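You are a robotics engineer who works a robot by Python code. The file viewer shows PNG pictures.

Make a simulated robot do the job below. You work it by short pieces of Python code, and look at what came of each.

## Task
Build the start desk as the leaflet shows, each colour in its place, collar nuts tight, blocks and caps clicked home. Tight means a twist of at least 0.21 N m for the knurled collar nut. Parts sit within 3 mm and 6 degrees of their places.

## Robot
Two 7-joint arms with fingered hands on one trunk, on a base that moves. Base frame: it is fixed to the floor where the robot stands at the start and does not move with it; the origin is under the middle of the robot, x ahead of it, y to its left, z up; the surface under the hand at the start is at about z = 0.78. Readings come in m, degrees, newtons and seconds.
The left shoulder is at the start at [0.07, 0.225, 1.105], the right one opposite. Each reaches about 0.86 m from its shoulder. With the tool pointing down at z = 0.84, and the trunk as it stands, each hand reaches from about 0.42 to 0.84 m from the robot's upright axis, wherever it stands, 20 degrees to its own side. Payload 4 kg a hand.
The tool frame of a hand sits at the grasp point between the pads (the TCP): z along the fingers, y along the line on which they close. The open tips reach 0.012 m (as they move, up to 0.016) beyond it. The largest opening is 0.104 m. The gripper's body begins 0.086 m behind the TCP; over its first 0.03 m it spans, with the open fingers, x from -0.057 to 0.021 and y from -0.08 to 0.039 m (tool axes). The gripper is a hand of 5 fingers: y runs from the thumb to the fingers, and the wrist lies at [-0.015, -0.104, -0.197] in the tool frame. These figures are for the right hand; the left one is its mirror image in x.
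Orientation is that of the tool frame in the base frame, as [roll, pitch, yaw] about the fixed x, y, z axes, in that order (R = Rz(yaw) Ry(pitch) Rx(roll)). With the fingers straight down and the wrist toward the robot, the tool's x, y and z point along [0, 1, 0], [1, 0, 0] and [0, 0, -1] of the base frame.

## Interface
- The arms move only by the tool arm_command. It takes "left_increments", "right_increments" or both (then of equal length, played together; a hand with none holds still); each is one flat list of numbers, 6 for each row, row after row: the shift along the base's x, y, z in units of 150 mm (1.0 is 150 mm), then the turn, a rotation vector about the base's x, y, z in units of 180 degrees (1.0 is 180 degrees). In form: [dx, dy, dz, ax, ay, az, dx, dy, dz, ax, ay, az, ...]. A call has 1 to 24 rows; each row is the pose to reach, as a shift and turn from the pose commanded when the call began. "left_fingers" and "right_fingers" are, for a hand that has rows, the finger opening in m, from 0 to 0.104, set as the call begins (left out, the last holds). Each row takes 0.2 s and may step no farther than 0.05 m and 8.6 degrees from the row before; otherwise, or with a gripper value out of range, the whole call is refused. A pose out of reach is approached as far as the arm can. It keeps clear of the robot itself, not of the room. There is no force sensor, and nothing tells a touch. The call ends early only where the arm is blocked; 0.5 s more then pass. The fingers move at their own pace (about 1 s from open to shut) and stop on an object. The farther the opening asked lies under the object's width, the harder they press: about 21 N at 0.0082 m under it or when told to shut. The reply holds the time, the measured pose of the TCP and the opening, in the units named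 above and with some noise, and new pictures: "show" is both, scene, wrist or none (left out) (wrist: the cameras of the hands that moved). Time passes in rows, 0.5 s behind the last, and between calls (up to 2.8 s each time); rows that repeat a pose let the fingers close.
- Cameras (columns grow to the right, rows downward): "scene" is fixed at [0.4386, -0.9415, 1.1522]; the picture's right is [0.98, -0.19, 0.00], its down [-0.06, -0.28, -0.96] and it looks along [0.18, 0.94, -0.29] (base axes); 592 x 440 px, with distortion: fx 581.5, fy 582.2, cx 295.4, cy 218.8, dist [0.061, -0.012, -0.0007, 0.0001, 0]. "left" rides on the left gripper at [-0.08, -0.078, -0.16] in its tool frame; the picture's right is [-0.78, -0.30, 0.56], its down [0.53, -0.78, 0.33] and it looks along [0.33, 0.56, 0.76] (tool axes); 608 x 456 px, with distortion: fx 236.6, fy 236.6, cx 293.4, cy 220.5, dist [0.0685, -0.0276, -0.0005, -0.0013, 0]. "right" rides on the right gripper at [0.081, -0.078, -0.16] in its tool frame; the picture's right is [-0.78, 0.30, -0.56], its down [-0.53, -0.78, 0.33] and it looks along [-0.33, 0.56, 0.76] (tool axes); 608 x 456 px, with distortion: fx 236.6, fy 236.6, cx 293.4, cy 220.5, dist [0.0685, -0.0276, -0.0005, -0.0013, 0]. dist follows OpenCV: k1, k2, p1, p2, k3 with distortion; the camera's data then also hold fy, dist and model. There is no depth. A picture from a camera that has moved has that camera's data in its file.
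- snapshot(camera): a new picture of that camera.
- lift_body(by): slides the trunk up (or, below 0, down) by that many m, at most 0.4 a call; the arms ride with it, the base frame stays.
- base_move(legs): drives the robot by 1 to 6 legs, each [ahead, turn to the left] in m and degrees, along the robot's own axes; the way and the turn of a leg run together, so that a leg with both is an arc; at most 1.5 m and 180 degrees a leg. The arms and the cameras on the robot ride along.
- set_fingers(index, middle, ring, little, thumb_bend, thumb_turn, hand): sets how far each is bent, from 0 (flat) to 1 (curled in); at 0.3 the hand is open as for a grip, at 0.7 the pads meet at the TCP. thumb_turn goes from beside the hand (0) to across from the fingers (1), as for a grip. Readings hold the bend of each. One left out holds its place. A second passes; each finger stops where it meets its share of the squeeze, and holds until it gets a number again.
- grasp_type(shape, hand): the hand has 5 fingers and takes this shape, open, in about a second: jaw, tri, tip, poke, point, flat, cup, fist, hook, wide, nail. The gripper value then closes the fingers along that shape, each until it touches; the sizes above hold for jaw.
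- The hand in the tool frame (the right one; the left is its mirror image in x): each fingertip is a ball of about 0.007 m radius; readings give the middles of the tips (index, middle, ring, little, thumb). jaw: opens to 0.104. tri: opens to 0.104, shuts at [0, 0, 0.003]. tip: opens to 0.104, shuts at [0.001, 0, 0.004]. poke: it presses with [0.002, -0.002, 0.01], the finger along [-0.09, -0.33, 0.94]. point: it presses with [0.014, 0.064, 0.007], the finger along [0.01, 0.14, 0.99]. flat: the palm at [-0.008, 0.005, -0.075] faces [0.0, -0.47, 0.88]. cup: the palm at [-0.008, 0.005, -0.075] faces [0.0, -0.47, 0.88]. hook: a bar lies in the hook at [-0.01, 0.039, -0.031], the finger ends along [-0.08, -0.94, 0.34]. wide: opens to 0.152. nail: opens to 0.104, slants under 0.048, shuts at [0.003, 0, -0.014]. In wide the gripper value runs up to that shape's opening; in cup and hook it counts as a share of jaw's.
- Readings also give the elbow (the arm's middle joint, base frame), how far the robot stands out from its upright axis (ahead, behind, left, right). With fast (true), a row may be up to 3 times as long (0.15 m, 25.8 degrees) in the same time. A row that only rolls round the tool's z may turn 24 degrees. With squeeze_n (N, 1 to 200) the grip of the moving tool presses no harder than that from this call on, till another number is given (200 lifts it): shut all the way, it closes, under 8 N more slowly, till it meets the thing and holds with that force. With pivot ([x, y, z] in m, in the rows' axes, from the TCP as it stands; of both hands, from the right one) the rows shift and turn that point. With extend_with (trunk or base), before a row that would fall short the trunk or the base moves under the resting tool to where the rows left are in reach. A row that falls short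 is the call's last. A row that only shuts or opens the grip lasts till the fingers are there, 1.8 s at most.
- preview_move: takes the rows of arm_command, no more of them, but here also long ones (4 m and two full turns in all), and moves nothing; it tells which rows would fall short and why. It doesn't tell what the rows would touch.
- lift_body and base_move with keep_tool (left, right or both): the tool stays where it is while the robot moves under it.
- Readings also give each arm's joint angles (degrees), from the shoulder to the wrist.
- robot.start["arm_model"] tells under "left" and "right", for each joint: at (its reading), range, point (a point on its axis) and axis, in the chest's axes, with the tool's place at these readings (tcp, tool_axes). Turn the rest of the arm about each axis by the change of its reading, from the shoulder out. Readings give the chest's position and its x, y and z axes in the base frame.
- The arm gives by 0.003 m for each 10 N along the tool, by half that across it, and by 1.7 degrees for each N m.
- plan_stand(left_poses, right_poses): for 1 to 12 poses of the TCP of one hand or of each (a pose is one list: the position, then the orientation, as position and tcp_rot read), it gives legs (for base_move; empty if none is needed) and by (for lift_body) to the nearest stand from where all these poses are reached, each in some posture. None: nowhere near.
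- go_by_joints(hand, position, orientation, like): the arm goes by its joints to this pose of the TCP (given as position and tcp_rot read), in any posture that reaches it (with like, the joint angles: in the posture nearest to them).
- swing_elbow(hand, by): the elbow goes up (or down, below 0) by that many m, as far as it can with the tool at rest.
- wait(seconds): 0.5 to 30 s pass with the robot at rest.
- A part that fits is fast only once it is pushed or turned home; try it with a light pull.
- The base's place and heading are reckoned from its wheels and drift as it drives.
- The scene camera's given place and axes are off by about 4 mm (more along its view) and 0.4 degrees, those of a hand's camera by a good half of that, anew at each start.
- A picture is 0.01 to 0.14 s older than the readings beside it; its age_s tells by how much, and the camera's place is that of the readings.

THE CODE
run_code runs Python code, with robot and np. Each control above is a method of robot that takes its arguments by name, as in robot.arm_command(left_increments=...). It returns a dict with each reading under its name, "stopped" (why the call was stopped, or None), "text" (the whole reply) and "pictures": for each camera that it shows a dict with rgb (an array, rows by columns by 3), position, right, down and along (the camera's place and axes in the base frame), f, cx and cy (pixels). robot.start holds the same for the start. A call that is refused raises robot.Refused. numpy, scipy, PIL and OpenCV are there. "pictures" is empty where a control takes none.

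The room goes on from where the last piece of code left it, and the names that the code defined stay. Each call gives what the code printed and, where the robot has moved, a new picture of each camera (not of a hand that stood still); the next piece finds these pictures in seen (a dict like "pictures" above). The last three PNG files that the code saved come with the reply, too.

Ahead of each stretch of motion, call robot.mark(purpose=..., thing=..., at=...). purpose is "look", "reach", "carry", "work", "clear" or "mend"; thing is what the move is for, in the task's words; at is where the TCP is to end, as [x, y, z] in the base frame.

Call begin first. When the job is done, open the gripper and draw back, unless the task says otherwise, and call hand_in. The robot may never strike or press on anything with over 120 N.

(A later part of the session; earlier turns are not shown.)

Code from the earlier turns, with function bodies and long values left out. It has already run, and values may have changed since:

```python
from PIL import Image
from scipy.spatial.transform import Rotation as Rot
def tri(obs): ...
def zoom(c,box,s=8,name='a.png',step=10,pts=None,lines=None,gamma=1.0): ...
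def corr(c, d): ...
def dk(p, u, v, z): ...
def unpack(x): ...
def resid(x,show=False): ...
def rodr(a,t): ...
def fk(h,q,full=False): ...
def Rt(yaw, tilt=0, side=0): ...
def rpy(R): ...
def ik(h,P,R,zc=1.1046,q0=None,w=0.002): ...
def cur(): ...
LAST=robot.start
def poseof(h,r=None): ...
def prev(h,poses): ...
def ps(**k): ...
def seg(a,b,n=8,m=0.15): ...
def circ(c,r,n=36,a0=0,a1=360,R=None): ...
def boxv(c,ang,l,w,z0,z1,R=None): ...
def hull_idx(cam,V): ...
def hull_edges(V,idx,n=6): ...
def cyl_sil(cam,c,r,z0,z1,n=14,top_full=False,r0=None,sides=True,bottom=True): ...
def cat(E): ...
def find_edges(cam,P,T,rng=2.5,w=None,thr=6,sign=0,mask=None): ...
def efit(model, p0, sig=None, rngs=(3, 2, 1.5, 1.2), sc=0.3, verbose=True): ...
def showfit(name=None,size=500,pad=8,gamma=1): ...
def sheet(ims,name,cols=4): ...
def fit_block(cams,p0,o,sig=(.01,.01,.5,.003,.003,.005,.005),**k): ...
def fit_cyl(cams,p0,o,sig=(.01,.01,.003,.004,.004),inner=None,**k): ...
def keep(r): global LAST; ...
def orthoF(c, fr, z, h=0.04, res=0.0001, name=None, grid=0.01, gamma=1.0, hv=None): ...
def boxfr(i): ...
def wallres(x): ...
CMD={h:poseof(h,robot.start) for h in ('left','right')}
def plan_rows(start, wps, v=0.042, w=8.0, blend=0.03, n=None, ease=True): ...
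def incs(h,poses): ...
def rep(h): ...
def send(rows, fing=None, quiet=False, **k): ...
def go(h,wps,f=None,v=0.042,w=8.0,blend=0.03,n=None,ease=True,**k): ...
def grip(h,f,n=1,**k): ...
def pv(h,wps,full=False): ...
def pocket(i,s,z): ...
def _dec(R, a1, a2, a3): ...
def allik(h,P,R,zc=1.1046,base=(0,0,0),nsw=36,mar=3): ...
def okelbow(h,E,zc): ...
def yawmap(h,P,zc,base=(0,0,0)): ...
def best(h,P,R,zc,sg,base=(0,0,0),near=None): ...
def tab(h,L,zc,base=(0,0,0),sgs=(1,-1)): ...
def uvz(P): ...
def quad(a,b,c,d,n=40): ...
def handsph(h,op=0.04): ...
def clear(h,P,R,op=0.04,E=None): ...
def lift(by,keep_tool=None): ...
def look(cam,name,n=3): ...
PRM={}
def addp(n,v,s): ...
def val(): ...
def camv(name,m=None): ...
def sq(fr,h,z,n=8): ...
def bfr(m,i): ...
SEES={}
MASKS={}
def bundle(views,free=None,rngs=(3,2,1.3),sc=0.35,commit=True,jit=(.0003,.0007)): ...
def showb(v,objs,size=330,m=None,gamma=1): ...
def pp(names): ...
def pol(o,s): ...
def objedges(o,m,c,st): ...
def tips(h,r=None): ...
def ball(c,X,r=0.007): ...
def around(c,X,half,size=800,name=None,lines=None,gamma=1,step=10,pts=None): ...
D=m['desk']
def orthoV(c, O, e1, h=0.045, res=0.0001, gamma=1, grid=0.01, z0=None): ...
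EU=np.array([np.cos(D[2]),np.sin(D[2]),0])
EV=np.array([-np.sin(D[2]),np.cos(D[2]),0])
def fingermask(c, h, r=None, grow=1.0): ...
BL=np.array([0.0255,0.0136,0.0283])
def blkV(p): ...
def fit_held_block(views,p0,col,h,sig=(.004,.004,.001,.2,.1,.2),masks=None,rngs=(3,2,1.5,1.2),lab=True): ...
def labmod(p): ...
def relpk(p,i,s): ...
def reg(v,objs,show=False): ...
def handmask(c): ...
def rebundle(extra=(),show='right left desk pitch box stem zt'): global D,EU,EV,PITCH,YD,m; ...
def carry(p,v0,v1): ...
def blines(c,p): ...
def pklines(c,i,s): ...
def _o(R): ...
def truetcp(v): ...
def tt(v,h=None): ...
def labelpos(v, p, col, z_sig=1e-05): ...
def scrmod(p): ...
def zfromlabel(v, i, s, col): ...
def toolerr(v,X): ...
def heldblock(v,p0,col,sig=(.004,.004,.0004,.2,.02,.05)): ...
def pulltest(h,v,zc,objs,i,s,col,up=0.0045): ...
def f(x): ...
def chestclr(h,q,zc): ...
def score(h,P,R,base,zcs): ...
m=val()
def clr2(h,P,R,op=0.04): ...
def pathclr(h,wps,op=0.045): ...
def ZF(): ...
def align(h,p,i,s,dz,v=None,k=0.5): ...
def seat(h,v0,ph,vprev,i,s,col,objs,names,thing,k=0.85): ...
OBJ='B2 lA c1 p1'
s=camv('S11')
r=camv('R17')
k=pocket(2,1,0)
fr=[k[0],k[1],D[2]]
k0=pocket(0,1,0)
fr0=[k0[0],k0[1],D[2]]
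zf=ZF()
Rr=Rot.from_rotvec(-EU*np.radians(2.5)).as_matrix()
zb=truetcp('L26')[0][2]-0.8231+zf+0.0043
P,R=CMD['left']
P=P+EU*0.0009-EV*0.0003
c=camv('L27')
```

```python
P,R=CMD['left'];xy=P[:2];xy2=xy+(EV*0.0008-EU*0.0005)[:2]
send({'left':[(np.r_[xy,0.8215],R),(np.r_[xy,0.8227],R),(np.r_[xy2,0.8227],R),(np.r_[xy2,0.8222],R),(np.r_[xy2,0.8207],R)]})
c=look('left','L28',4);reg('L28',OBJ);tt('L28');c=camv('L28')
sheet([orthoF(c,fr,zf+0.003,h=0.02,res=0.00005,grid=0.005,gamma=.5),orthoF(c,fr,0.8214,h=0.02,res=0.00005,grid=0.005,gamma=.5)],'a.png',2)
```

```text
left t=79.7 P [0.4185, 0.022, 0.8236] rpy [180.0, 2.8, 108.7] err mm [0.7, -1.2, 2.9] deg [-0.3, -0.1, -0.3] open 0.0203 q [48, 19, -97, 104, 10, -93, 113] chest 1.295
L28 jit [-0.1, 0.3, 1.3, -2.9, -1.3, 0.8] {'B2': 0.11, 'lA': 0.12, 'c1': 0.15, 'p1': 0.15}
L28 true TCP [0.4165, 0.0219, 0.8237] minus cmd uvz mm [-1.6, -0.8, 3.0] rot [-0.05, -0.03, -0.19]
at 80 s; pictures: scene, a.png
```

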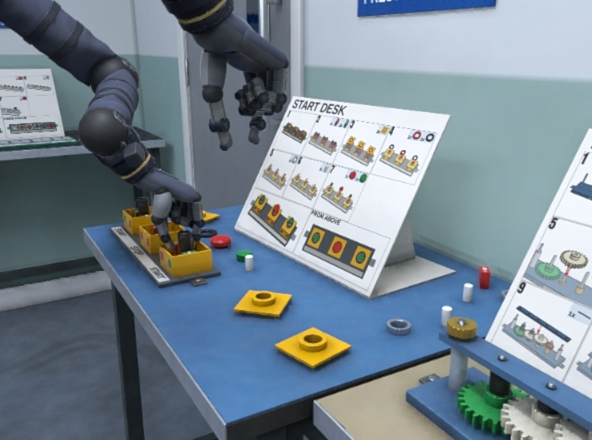

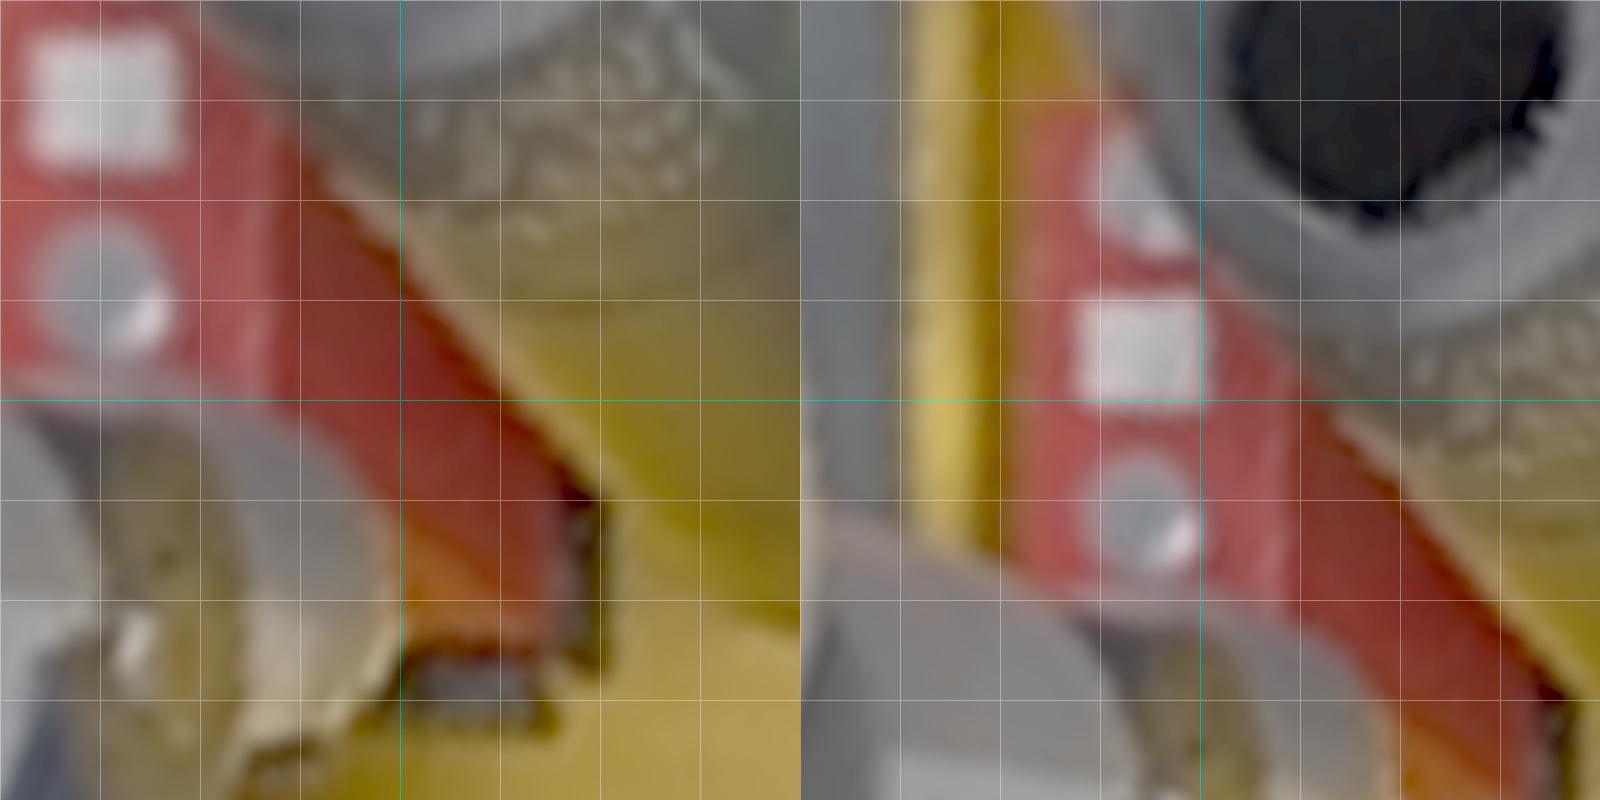

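```python
P,R=CMD['left']
send({'left':[(np.r_[P[:2],0.823],R),(np.r_[P[:2],0.8246],R)]})
c=look('left','L29',8);reg('L29',OBJ);tt('L29');c=camv('L29')
zb=truetcp('L29')[0][2]-0.8235+zf+0.0043;print(zb-zf)
sheet([orthoF(camv(v),[*(np.array(fr[:2])-0.009*EU[:2]-0.005*EV[:2]),fr[2]],zf+0.0043,h=0.01,res=0.00004,grid=0.002,gamma=.5) for v in ('L22','L25','L26','L28','L29','L20')]+[orthoF(camv(v),[*(np.array(fr0[:2])-0.009*EU[:2]-0.005*EV[:2]),fr[2]],zf+0.0043,h=0.01,res=0.00004,grid=0.002,gamma=.5) for v in ('L7','L9')],'a.png',4)
```

```text
left t=80.4 P [0.4182, 0.0217, 0.8257] rpy [-180.0, 2.5, 108.8] err mm [0.4, -1.5, 1.1] deg [0.0, -0.0, -0.2] open 0.0202 q [48, 20, -97, 105, 10, -93, 112] chest 1.295
L29 jit [0.5, 0.2, 0.1, -1.4, 0.2, 1.8] {'B2': 0.14, 'lA': 0.1, 'c1': 0.17, 'p1': 0.12}
L29 true TCP [0.4165, 0.0218, 0.8249] minus cmd uvz mm [-1.6, -0.9, 0.3] rot [-0.05, 0.13, -0.16]
0.005700408589113692
at 80 s; pictures: scene, a.png
```

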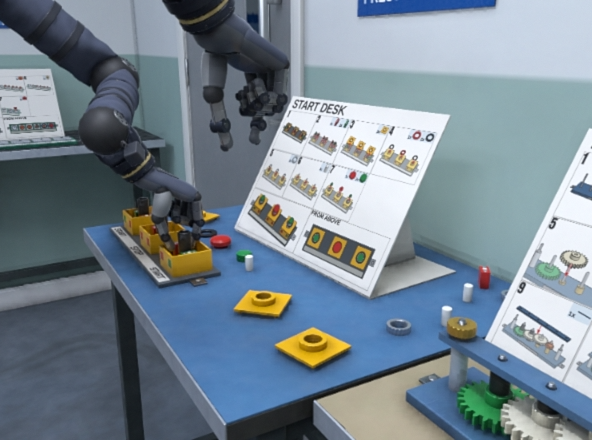

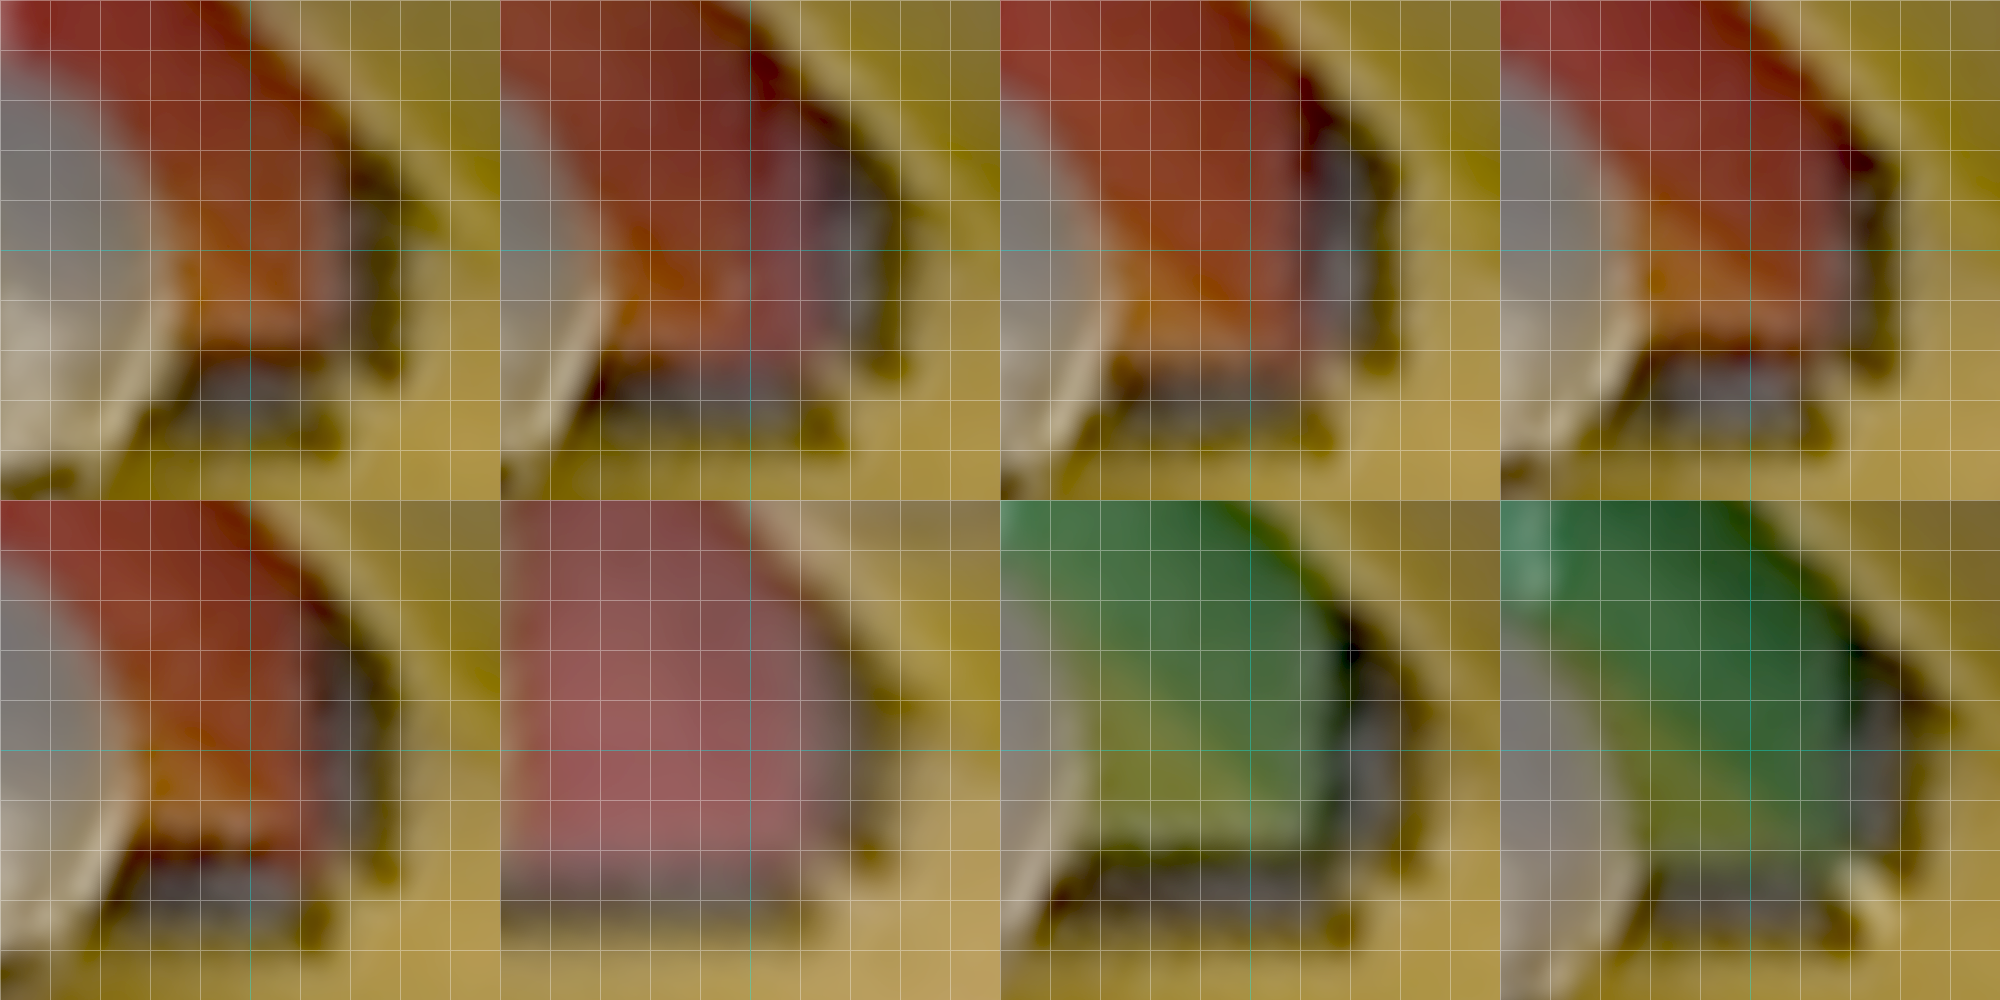

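```python
P,R=CMD['left'];P=P+EV*0.001-EU*0.0002
send({'left':[(np.r_[P[:2],z],R) for z in (0.8246,0.8243,0.8225,0.8205)]})
c=look('left','L30',4);reg('L30',OBJ);tt('L30');c=camv('L30')
def footview(v,i,s,z):
    k=pocket(i,s,0)-0.009*EU-s*0.005*EV;return orthoF(camv(v),[k[0],k[1],D[2]],z,h=0.01,res=0.00004,grid=0.002,gamma=.5)
sheet([footview('L30',2,1,zf+0.0043)],'a.png',1)
```

```text
left t=81.6 P [0.418, 0.0202, 0.8241] rpy [179.9, 2.6, 108.7] err mm [0.7, -3.9, 3.6] deg [-0.1, -0.1, -0.3] open 0.0203 q [48, 19, -98, 104, 10, -93, 113] chest 1.294
L30 jit [0.2, -1.0, 0.1, 0.2, 0.0, 0.6] {'B2': 0.19, 'lA': 0.11, 'c1': 0.19, 'p1': 0.08}
L30 true TCP [0.4164, 0.022, 0.8233] minus cmd uvz mm [-1.5, -1.7, 2.8] rot [-0.06, -0.18, -0.25]
at 82 s; pictures: scene, a.png
```

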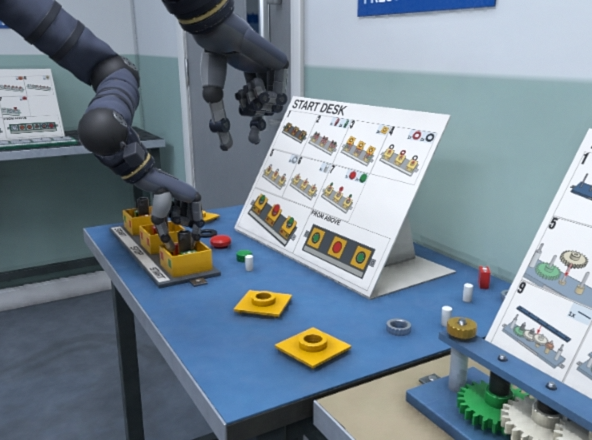

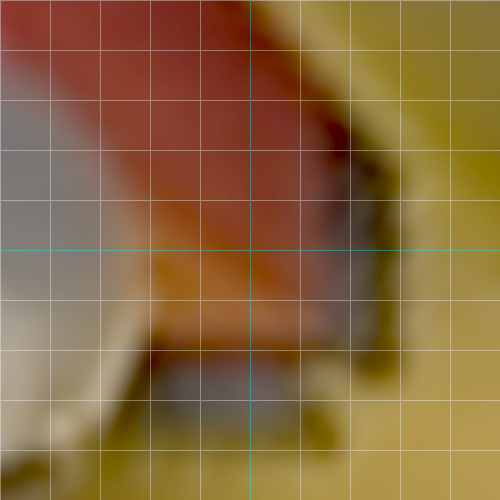

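```python
P,R=CMD['left'];P=P+EV*0.0002-EU*0.0006
send({'left':[(np.r_[CMD['left'][0][:2],0.8245],R),(np.r_[P[:2],0.8262],R)]})
c=look('left','L31',8);reg('L31',OBJ);tt('L31');c=camv('L31')
dz=truetcp('L31')[0][2]-0.8238;print(dz)
sheet([orthoF(c,fr,zf+0.0043+dz,h=0.02,res=0.00005,grid=0.002,gamma=.5),orthoF(c,fr,zf+0.0043+dz+BL[2],h=0.02,res=0.00005,grid=0.002,gamma=.5)],'a.png',2)
```

```text
left t=82.3 P [0.4176, 0.0215, 0.8269] rpy [180.0, 2.6, 108.7] err mm [1.0, -2.6, 0.7] deg [-0.1, -0.0, -0.3] open 0.0202 q [48, 20, -98, 105, 11, -94, 113] chest 1.294
L31 jit [0.5, 0.4, 0.4, -2.7, 0.5, 0.2] {'B2': 0.15, 'lA': 0.1, 'c1': 0.12, 'p1': 0.13}
L31 true TCP [0.4159, 0.0216, 0.8263] minus cmd uvz mm [-1.4, -2.1, 0.1] rot [-0.0, 0.06, -0.2]
0.0025418163810712047
at 82 s; pictures: scene, left, a.png
```

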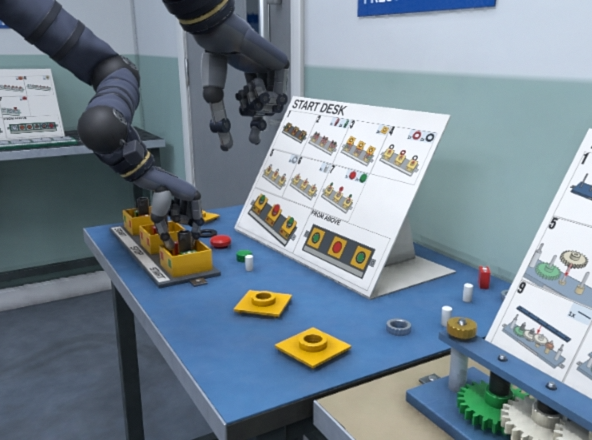

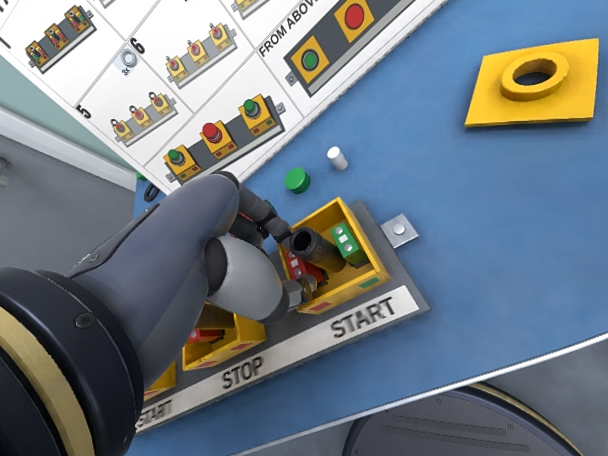

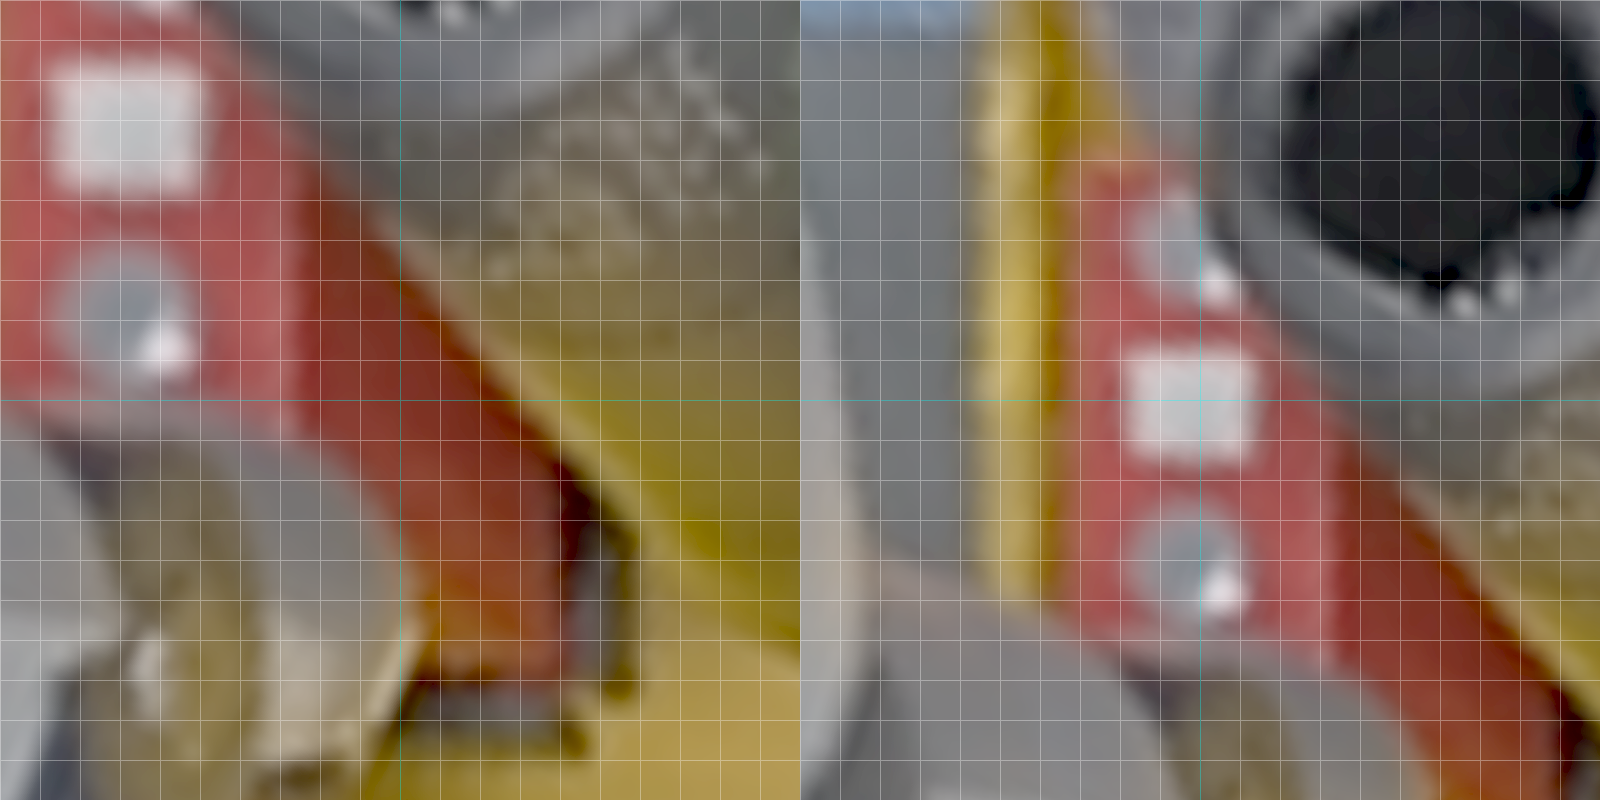

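```python
print(LAST['robot x, y, heading'],LAST['chest position'],LAST['chest axes'])
P,R=CMD['left'];e=EV[:2]*0.001;xy=P[:2]+EU[:2]*0.0001
send({'left':[(np.r_[xy+e*a,z],R) for a,z in ((0.6,0.826),(0.7,0.8245),(0.8,0.8232),(1.3,0.8228),(1.8,0.8226),(1.8,0.8222))]})
c=look('left','L32',6);reg('L32',OBJ);tt('L32');c=camv('L32')
dz=truetcp('L32')[0][2]-0.8238;print(dz)
sheet([orthoF(c,fr,zf+0.0043,h=0.02,res=0.00005,grid=0.002,gamma=.5),orthoF(c,fr,zf+0.0043+dz+BL[2],h=0.02,res=0.00005,grid=0.002,gamma=.5)],'a.png',2)
```

```text
[0.0004, -0.0038, -0.0] [-0.0012, 0.0001, 1.2944] [[1.0, 0.0, 0.0], [0.0, 1.0, 0.0002], [0.0, -0.0002, 1.0]]
left t=83.6 P [0.4165, 0.0228, 0.8237] rpy [180.0, 2.6, 108.7] err mm [0.3, -3.0, 1.5] deg [-0.1, -0.0, -0.3] open 0.0202 q [48, 20, -98, 105, 10, -93, 113] chest 1.294
L32 jit [0.5, 0.1, 0.0, -1.6, 0.3, 1.7] {'B2': 0.18, 'lA': 0.12, 'c1': 0.18, 'p1': 0.18}
L32 true TCP [0.4152, 0.0236, 0.8231] minus cmd uvz mm [-1.7, -1.8, 0.9] rot [-0.09, -0.0, -0.18]
-0.0007344709054767362
at 84 s; pictures: scene, left, a.png
```

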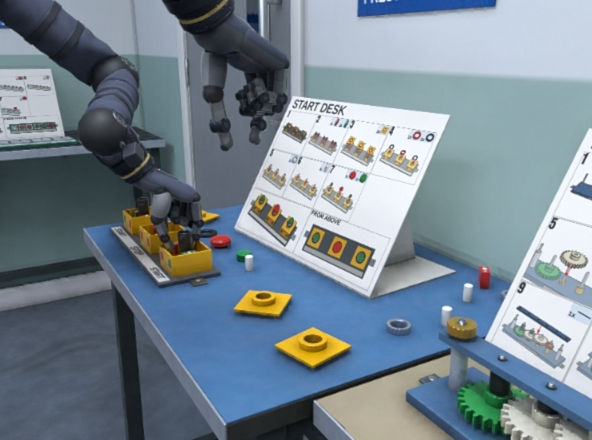

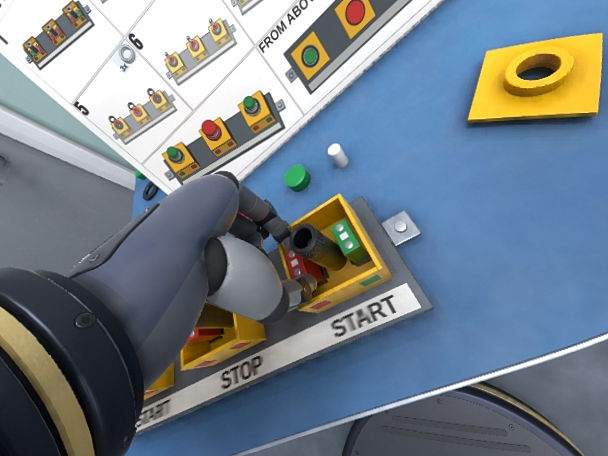

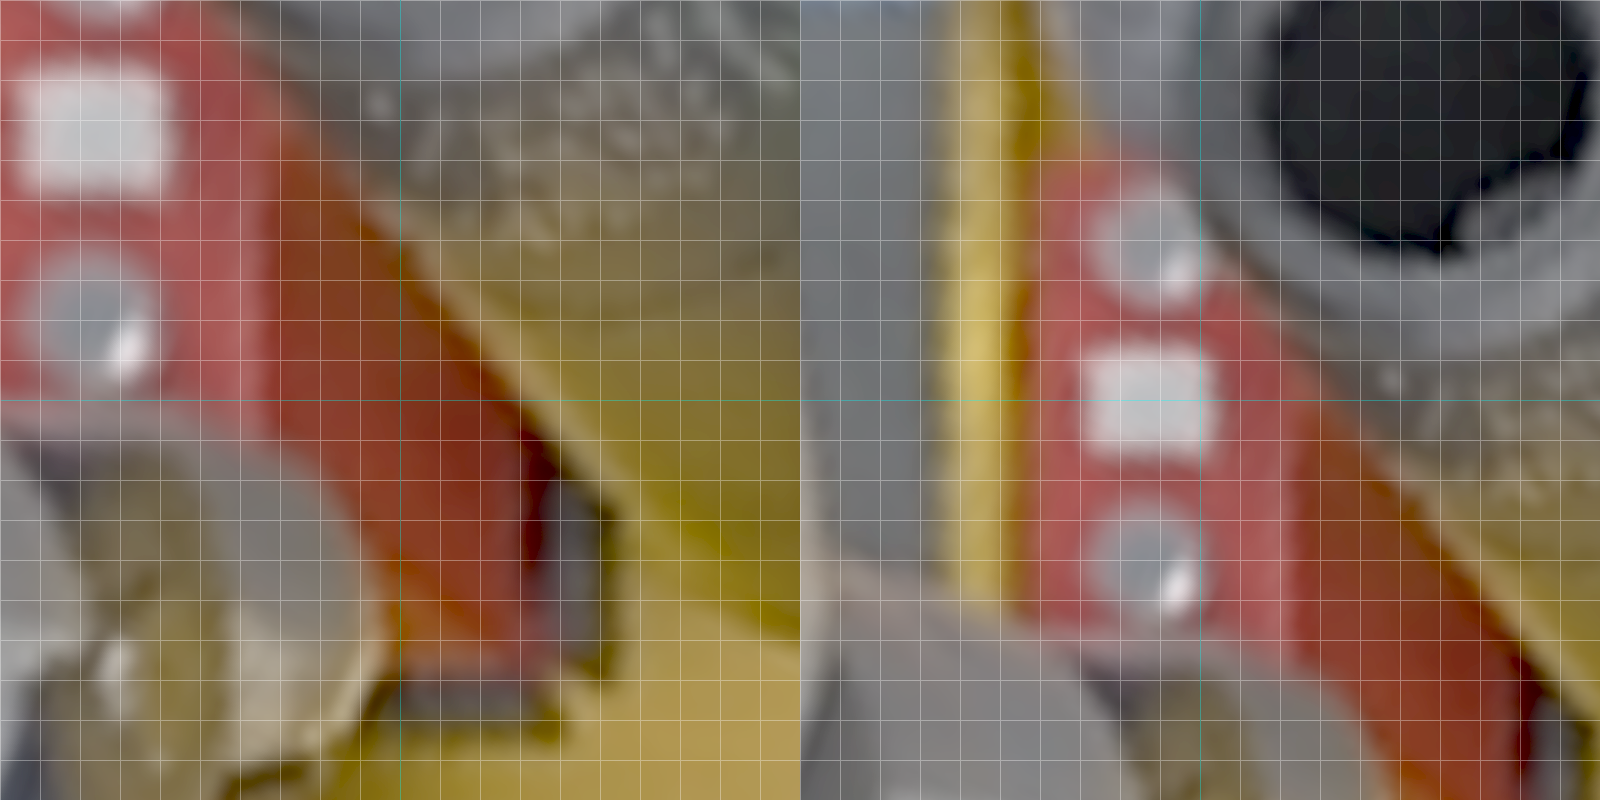

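```python
P,R=CMD['left'];xy=P[:2]+EU[:2]*0.0002
send({'left':[(np.r_[xy+e*a,z],R) for a,z in ((-0.6,0.8223),(-1.2,0.8220),(-1.7,0.8216),(-2.0,0.8208),(-2.0,0.820))]})
c=look('left','L33',6);reg('L33',OBJ);tt('L33');c=camv('L33')
dz=truetcp('L33')[0][2]-0.8238;print(dz)
sheet([orthoF(c,fr,zf+0.0043,h=0.02,res=0.00005,grid=0.002,gamma=.5),orthoF(c,fr,zf+0.0043+dz+BL[2],h=0.02,res=0.00005,grid=0.002,gamma=.5)],'a.png',2)
```

```text
left t=84.7 P [0.4167, 0.0212, 0.8213] rpy [-180.0, 2.5, 108.8] err mm [-0.3, -2.8, 1.3] deg [0.0, -0.0, -0.2] open 0.0202 q [48, 19, -98, 104, 10, -93, 113] chest 1.294
L33 jit [-0.0, -0.6, -0.3, -0.3, 0.2, -0.5] {'B2': 0.12, 'lA': 0.11, 'c1': 0.15, 'p1': 0.13}
L33 true TCP [0.416, 0.022, 0.8205] minus cmd uvz mm [-1.6, -1.6, 0.5] rot [0.01, 0.03, -0.19]
-0.0033183601344912717
at 85 s; pictures: scene, a.png
```

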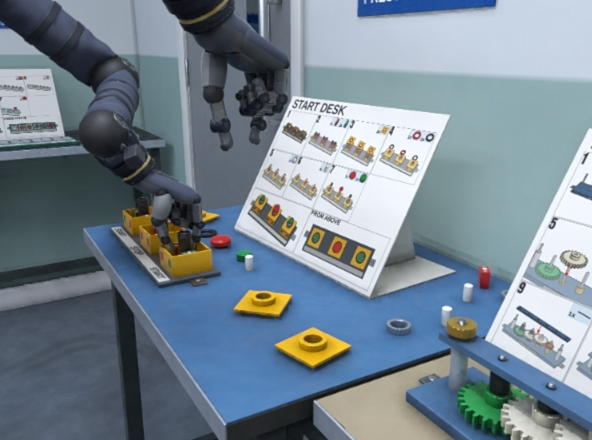

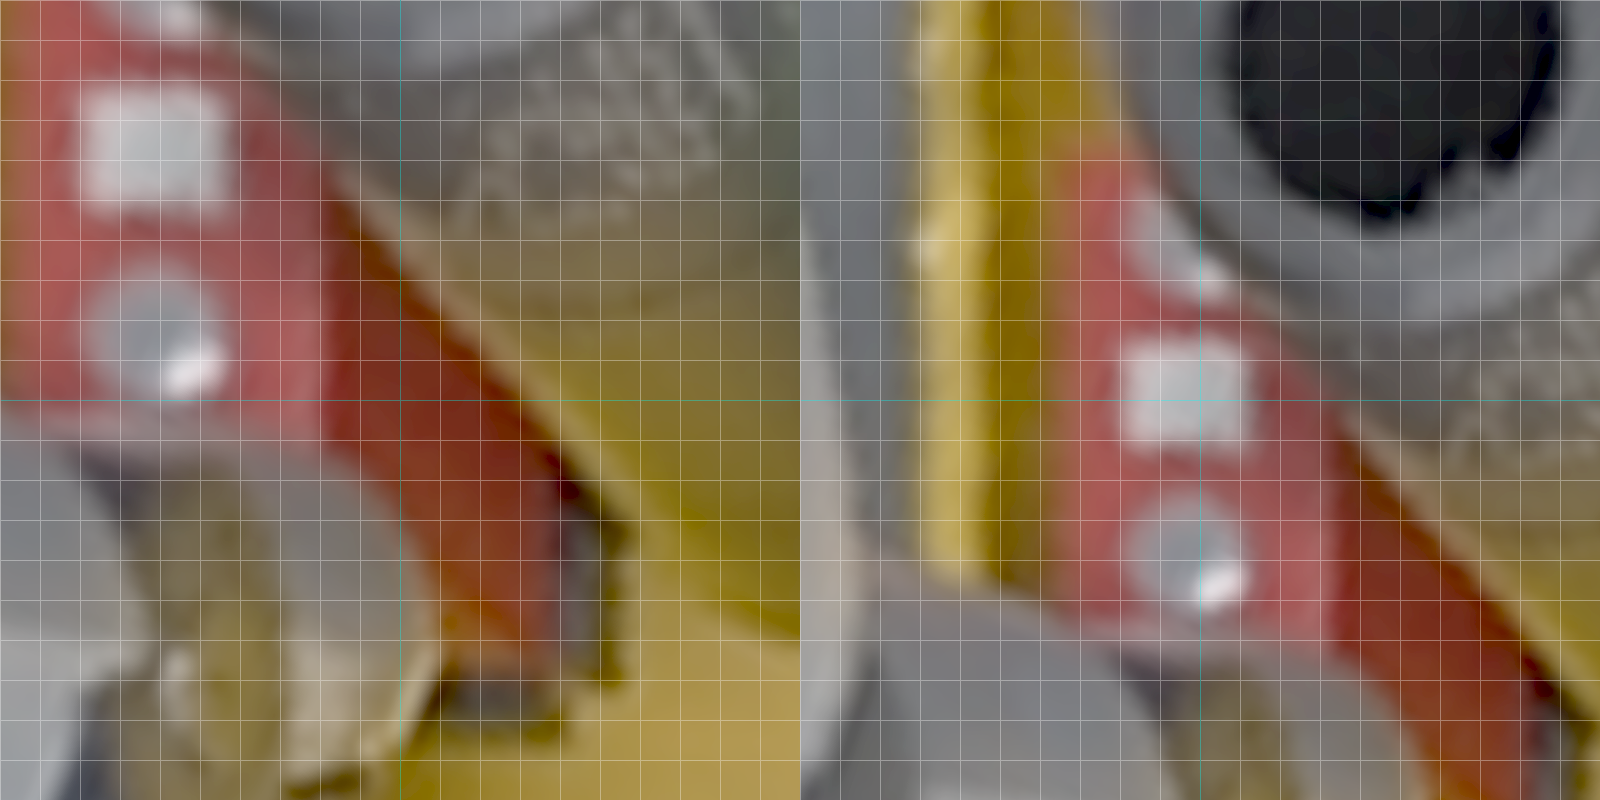

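```python
robot.mark(purpose='work',thing='red block',at=pocket(2,1,0.819).tolist())
P,R=CMD['left'];xy=P[:2]-e*0.3
send({'left':[(np.r_[xy,z],R) for z in (0.818,0.8155,0.813)]})
look('left','L34');reg('L34',OBJ);tt('L34');zfromlabel('L34',2,1,'r');zc=truetcp('L34')[0][2]-0.0003
X=pulltest('left','L35',zc,OBJ,2,1,'r')
sheet([orthoF(camv(v),fr,0.8214,h=0.02,res=0.00005,grid=0.002,gamma=.5) for v in ('L34','L35')],'a.png',2)
```

```text
left t=85.5 P [0.4181, 0.022, 0.8181] rpy [179.6, 2.8, 108.9] err mm [1.0, -1.7, 5.1] deg [-0.1, -0.5, -0.1] open 0.0198 q [48, 19, -98, 104, 10, -92, 113] chest 1.295
L34 jit [-0.3, -0.1, -0.1, -2.1, -0.0, -0.1] {'B2': 0.13, 'lA': 0.1, 'c1': 0.13, 'p1': 0.15}
L34 true TCP [0.4162, 0.0217, 0.8187] minus cmd uvz mm [-1.5, -1.6, 5.7] rot [0.01, -0.47, -0.19]
L34 top z 0.8218 side miss mm [-0.0, 0.0] yaw -0.6
left t=87.0 P [0.4185, 0.0213, 0.8226] rpy [-180.0, 2.6, 108.9] err mm [1.4, -2.4, -0.3] deg [-0.1, -0.0, -0.1] open 0.0202 q [48, 19, -97, 104, 10, -93, 113] chest 1.294
L35 jit [0.4, 0.2, -0.5, -1.6, 1.0, -0.1] {'B2': 0.15, 'lA': 0.11, 'c1': 0.12, 'p1': 0.15}
L35 true TCP [0.4159, 0.0219, 0.8214] minus cmd uvz mm [-1.7, -1.3, -1.6] rot [0.02, 0.1, -0.2]
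L35 top z 0.8218 side miss mm [-0.1, 0.1] yaw -0.7
at 87 s; pictures: scene, a.png
```

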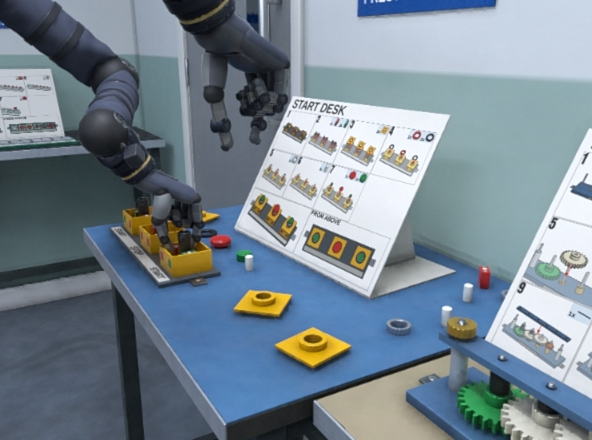

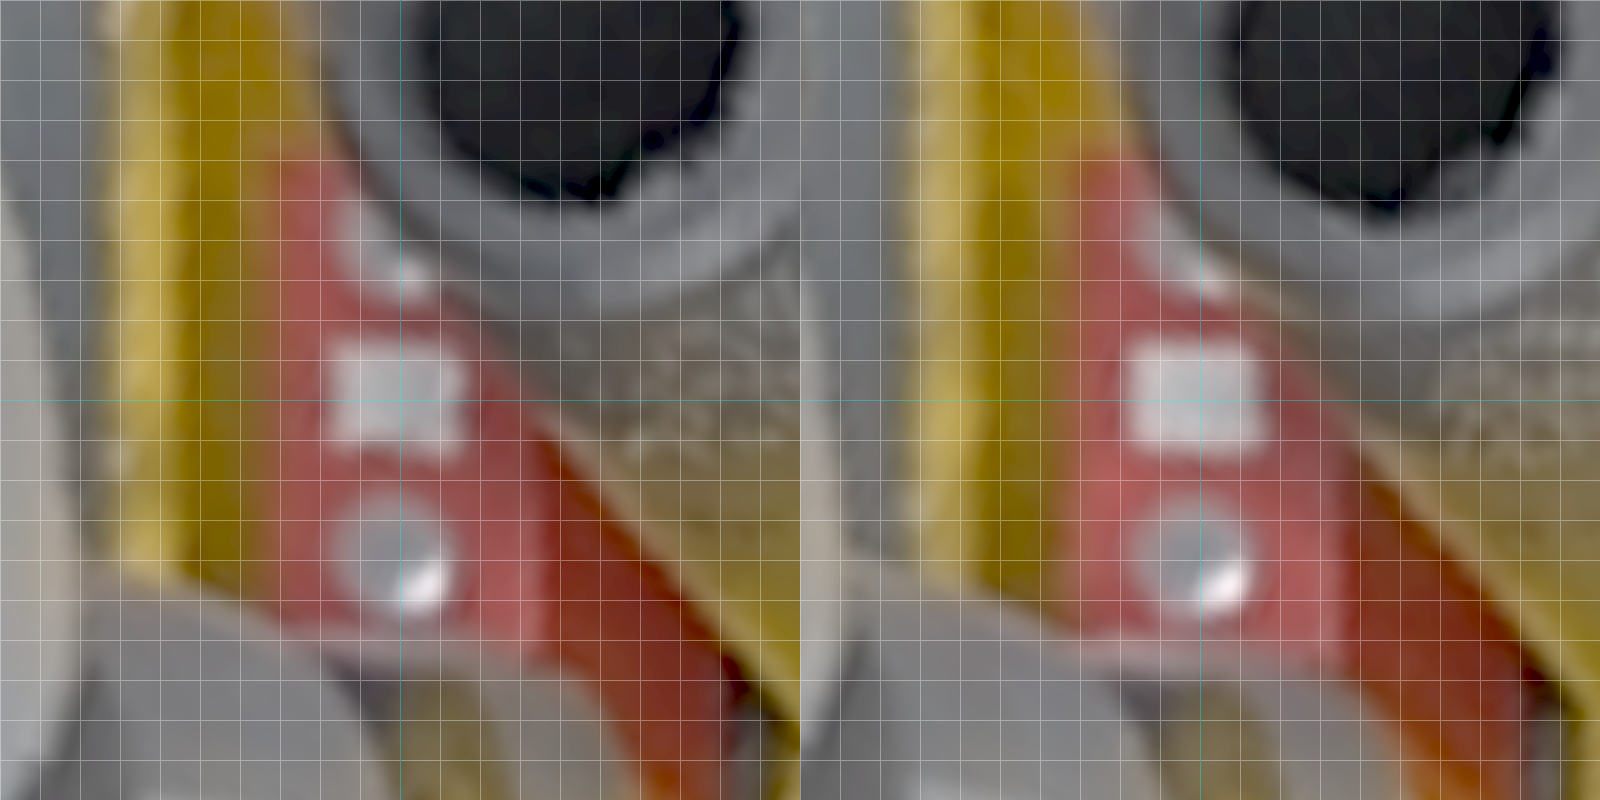

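```python
P,R=CMD['left']
PARK_L=np.array([0.44,0.28,1.02])
robot.mark(purpose='clear',thing='red block',at=PARK_L.tolist())
W=[(np.r_[P[:2],0.835],R),(np.r_[P[:2],0.89],R),(np.array([0.41,0.12,0.96]),Rt(95)),(PARK_L,Rt(65))]
pv('left',W)
go('left',W,f=0.030,blend=0.02,squeeze_n=18)
c=look('left','L36');SEES['L36']='B0 B1 lC c1 c2 w1 w2 w3 c3 n3'.split();MASKS['L36']=handmask(c)
rebundle(['L36'],show='left r3 n2 p3')
g=m['r3'];Pg=np.array([g[0],g[1],0.8085]);yaw=90+np.degrees(g[2]);print(yaw)
print('sign',tri([(camv('S0'),(358,16.5)),(camv('L1'),(238.5,56))]),uvz(tri([(camv('S0'),(358,16.5)),(camv('L1'),(238.5,56))])[0]))
BASE=(0.105,0,22)
for dy in (0,-6):
  for side in (0,5,10,15):
    R=Rt(yaw+dy,0,-side)
    for zc in (1.15,1.22):
        b=best('right',Pg,R,zc,-1,BASE)
        print(dy,side,zc,R[:,2].round(2),None if b is None else (b[0].round(0).tolist(),b[1].round(2).tolist(),clear('right',Pg,R,0.042,b[1])))
```

```text
left 5 every row is in reach
left t=90.0 P [0.4413, 0.279, 1.0234] rpy [-180.0, 0.0, 65.1] err mm [1.3, -1.0, 3.4] deg [0.0, 0.0, 0.1] open 0.0323 q [73, 82, -89, 129, 60, -46, 32] chest 1.297
left [-0.0009, 0.0013, 0.0026, -0.0032, 0.0024, 0.0001] sd [0.8, 0.6, 1.0, 1.1, 1.1, 1.1]
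r3 [0.8863, -0.1504, 1.1803] sd [1.0, 0.8, 25.4]
n2 [0.9024, -0.2056] sd [1.8, 0.9]
p3 [0.8355, -0.1971] sd [0.9, 0.7]
jL36 [-0.0002, 0.0006, 0.0007, -0.0024, -0.0012, 0.0004] sd [0.4, 0.5, 0.4, 1.2, 1.2, 1.1]
157.62796864057816
sign (array([0.79824179, 0.28232226, 1.19861204]), [[-0.1, 0.1], [-0.1, -0.2]]) [0.84654723 0.01592457 1.19861204]
0 0 1.15 [ 0.  0. -1.] ([60.0, 36.0, -30.0, 31.0, 78.0, -73.0, -69.0], [0.55, -0.26, 1.03], {'leaf': (0.043, 21), 'belt': (0.013, 20), 'wall': (0.006, 7)})
0 0 1.22 [ 0.  0. -1.] None
0 5 1.15 [ 0.08 -0.03 -1.  ] ([56.0, 41.0, -35.0, 42.0, 81.0, -67.0, -64.0], [0.54, -0.29, 1.02], {'leaf': (0.038, 21), 'belt': (0.029, 20), 'wall': (0.009, 7)})
0 5 1.22 [ 0.08 -0.03 -1.  ] ([54.0, 32.0, -21.0, 27.0, 71.0, -64.0, -77.0], [0.54, -0.25, 1.07], {'leaf': (0.038, 21), 'belt': (0.029, 20), 'wall': (0.009, 7)})
0 10 1.15 [ 0.16 -0.07 -0.98] ([51.0, 43.0, -33.0, 51.0, 77.0, -63.0, -62.0], [0.53, -0.31, 1.01], {'leaf': (0.033, 21), 'belt': (0.044, 20), 'wall': (0.013, 7)})
0 10 1.22 [ 0.16 -0.07 -0.98] ([48.0, 36.0, -26.0, 39.0, 74.0, -59.0, -72.0], [0.52, -0.27, 1.05], {'leaf': (0.033, 21), 'belt': (0.044, 20), 'wall': (0.013, 7)})
0 15 1.15 [ 0.24 -0.1  -0.97] ([47.0, 44.0, -31.0, 58.0, 73.0, -60.0, -59.0], [0.51, -0.32, 1.0], {'leaf': (0.03, 21), 'belt': (0.059, 20), 'wall': (0.016, 7)})
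0 15 1.22 [ 0.24 -0.1  -0.97] ([43.0, 37.0, -24.0, 48.0, 70.0, -56.0, -69.0], [0.51, -0.29, 1.04], {'leaf': (0.03, 21), 'belt': (0.059, 20), 'wall': (0.016, 7)})
-6 0 1.15 [ 0.  0. -1.] ([58.0, 40.0, -36.0, 39.0, 82.0, -67.0, -59.0], [0.54, -0.29, 1.02], {'leaf': (0.033, 21), 'belt': (0.023, 20), 'wall': (0.007, 7)})
-6 0 1.22 [ 0.  0. -1.] ([57.0, 30.0, -15.0, 21.0, 65.0, -65.0, -74.0], [0.55, -0.23, 1.08], {'leaf': (0.033, 21), 'belt': (0.023, 20), 'wall': (0.007, 7)})
-6 5 1.15 [ 0.08 -0.04 -1.  ] ([53.0, 42.0, -34.0, 48.0, 78.0, -64.0, -55.0], [0.53, -0.3, 1.01], {'leaf': (0.027, 21), 'belt': (0.039, 20), 'wall': (0.01, 7)})
-6 5 1.22 [ 0.08 -0.04 -1.  ] ([50.0, 35.0, -27.0, 36.0, 74.0, -60.0, -66.0], [0.53, -0.27, 1.06], {'leaf': (0.027, 21), 'belt': (0.039, 20), 'wall': (0.01, 7)})
-6 10 1.15 [ 0.15 -0.08 -0.98] ([49.0, 43.0, -32.0, 55.0, 73.0, -61.0, -52.0], [0.52, -0.31, 1.0], {'leaf': (0.023, 21), 'belt': (0.055, 20), 'wall': (0.013, 7)})
-6 10 1.22 [ 0.15 -0.08 -0.98] ([45.0, 37.0, -25.0, 45.0, 70.0, -57.0, -62.0], [0.52, -0.28, 1.04], {'leaf': (0.023, 21), 'belt': (0.055, 20), 'wall': (0.013, 7)})
-6 15 1.15 [ 0.23 -0.12 -0.97] ([48.0, 47.0, -39.0, 61.0, 74.0, -54.0, -48.0], [0.51, -0.33, 1.01], {'leaf': (0.021, 21), 'belt': (0.069, 19), 'wall': (0.016, 7)})
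-6 15 1.22 [ 0.23 -0.12 -0.97] ([43.0, 40.0, -32.0, 52.0, 71.0, -50.0, -58.0], [0.51, -0.3, 1.04], {'leaf': (0.021, 21), 'belt': (0.069, 19), 'wall': (0.016, 7)})
at 90 s; pictures: scene, left
```

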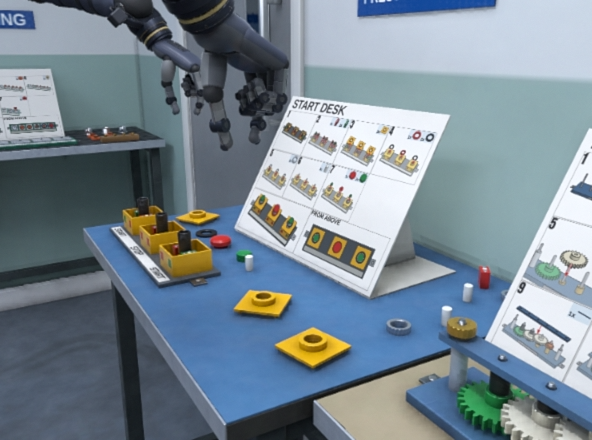

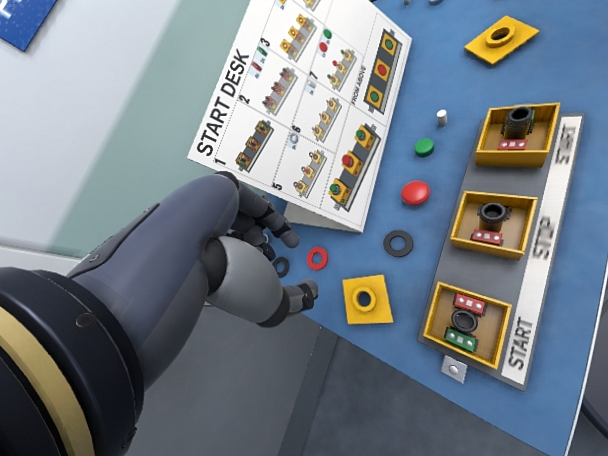

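```python
s=look('scene','S12',4);s=camv('S12');P,R=CMD['right'];r=look('right','R18');reg('R18','B2 lA lB p1 c1');P,R=truetcp('R18');print(P,rpy(R))
d=P-s['position'];d[2]=0;d/=np.linalg.norm(d);e1=np.array([d[1],-d[0],0]);print('dir in tool',R.T@e1)
im=orthoV(s,P+[0,0,0.07],e1,h=0.11,res=0.0002,gamma=.6)
Image.fromarray(im).save('a.png')
S=handsph('right',0.032);X=S[:,:3]@R.T;print(np.c_[X@e1+S[:,3],X[:,2]].round(3).tolist())
```

```text
R18 jit [0.2, 0.5, -0.7, -1.2, -0.8, -2.4] {'B2': 0.31, 'lA': 0.09, 'lB': 0.14, 'p1': 0.13, 'c1': 0.18}
[ 0.49855073 -0.26910092  1.04895149] [1.79915943e+02 2.51638159e-02 1.30011498e+02]
dir in tool [-0.71161579  0.70256755  0.00134326]
[[0.024, -0.003], [-0.008, -0.003], [0.028, 0.02], [-0.01, 0.025], [0.034, 0.045], [0.046, 0.04], [0.06, 0.04], [0.068, 0.045], [0.028, 0.031], [0.045, 0.04], [0.025, 0.085], [0.046, 0.085], [0.065, 0.083], [-0.014, 0.055], [-0.005, 0.09], [0.018, 0.105], [0.046, 0.105], [0.021, 0.125], [0.011, 0.145], [-0.004, 0.175], [-0.013, 0.197], [-0.093, 0.16], [-0.073, 0.16]]
at 90 s; pictures: a.png
```

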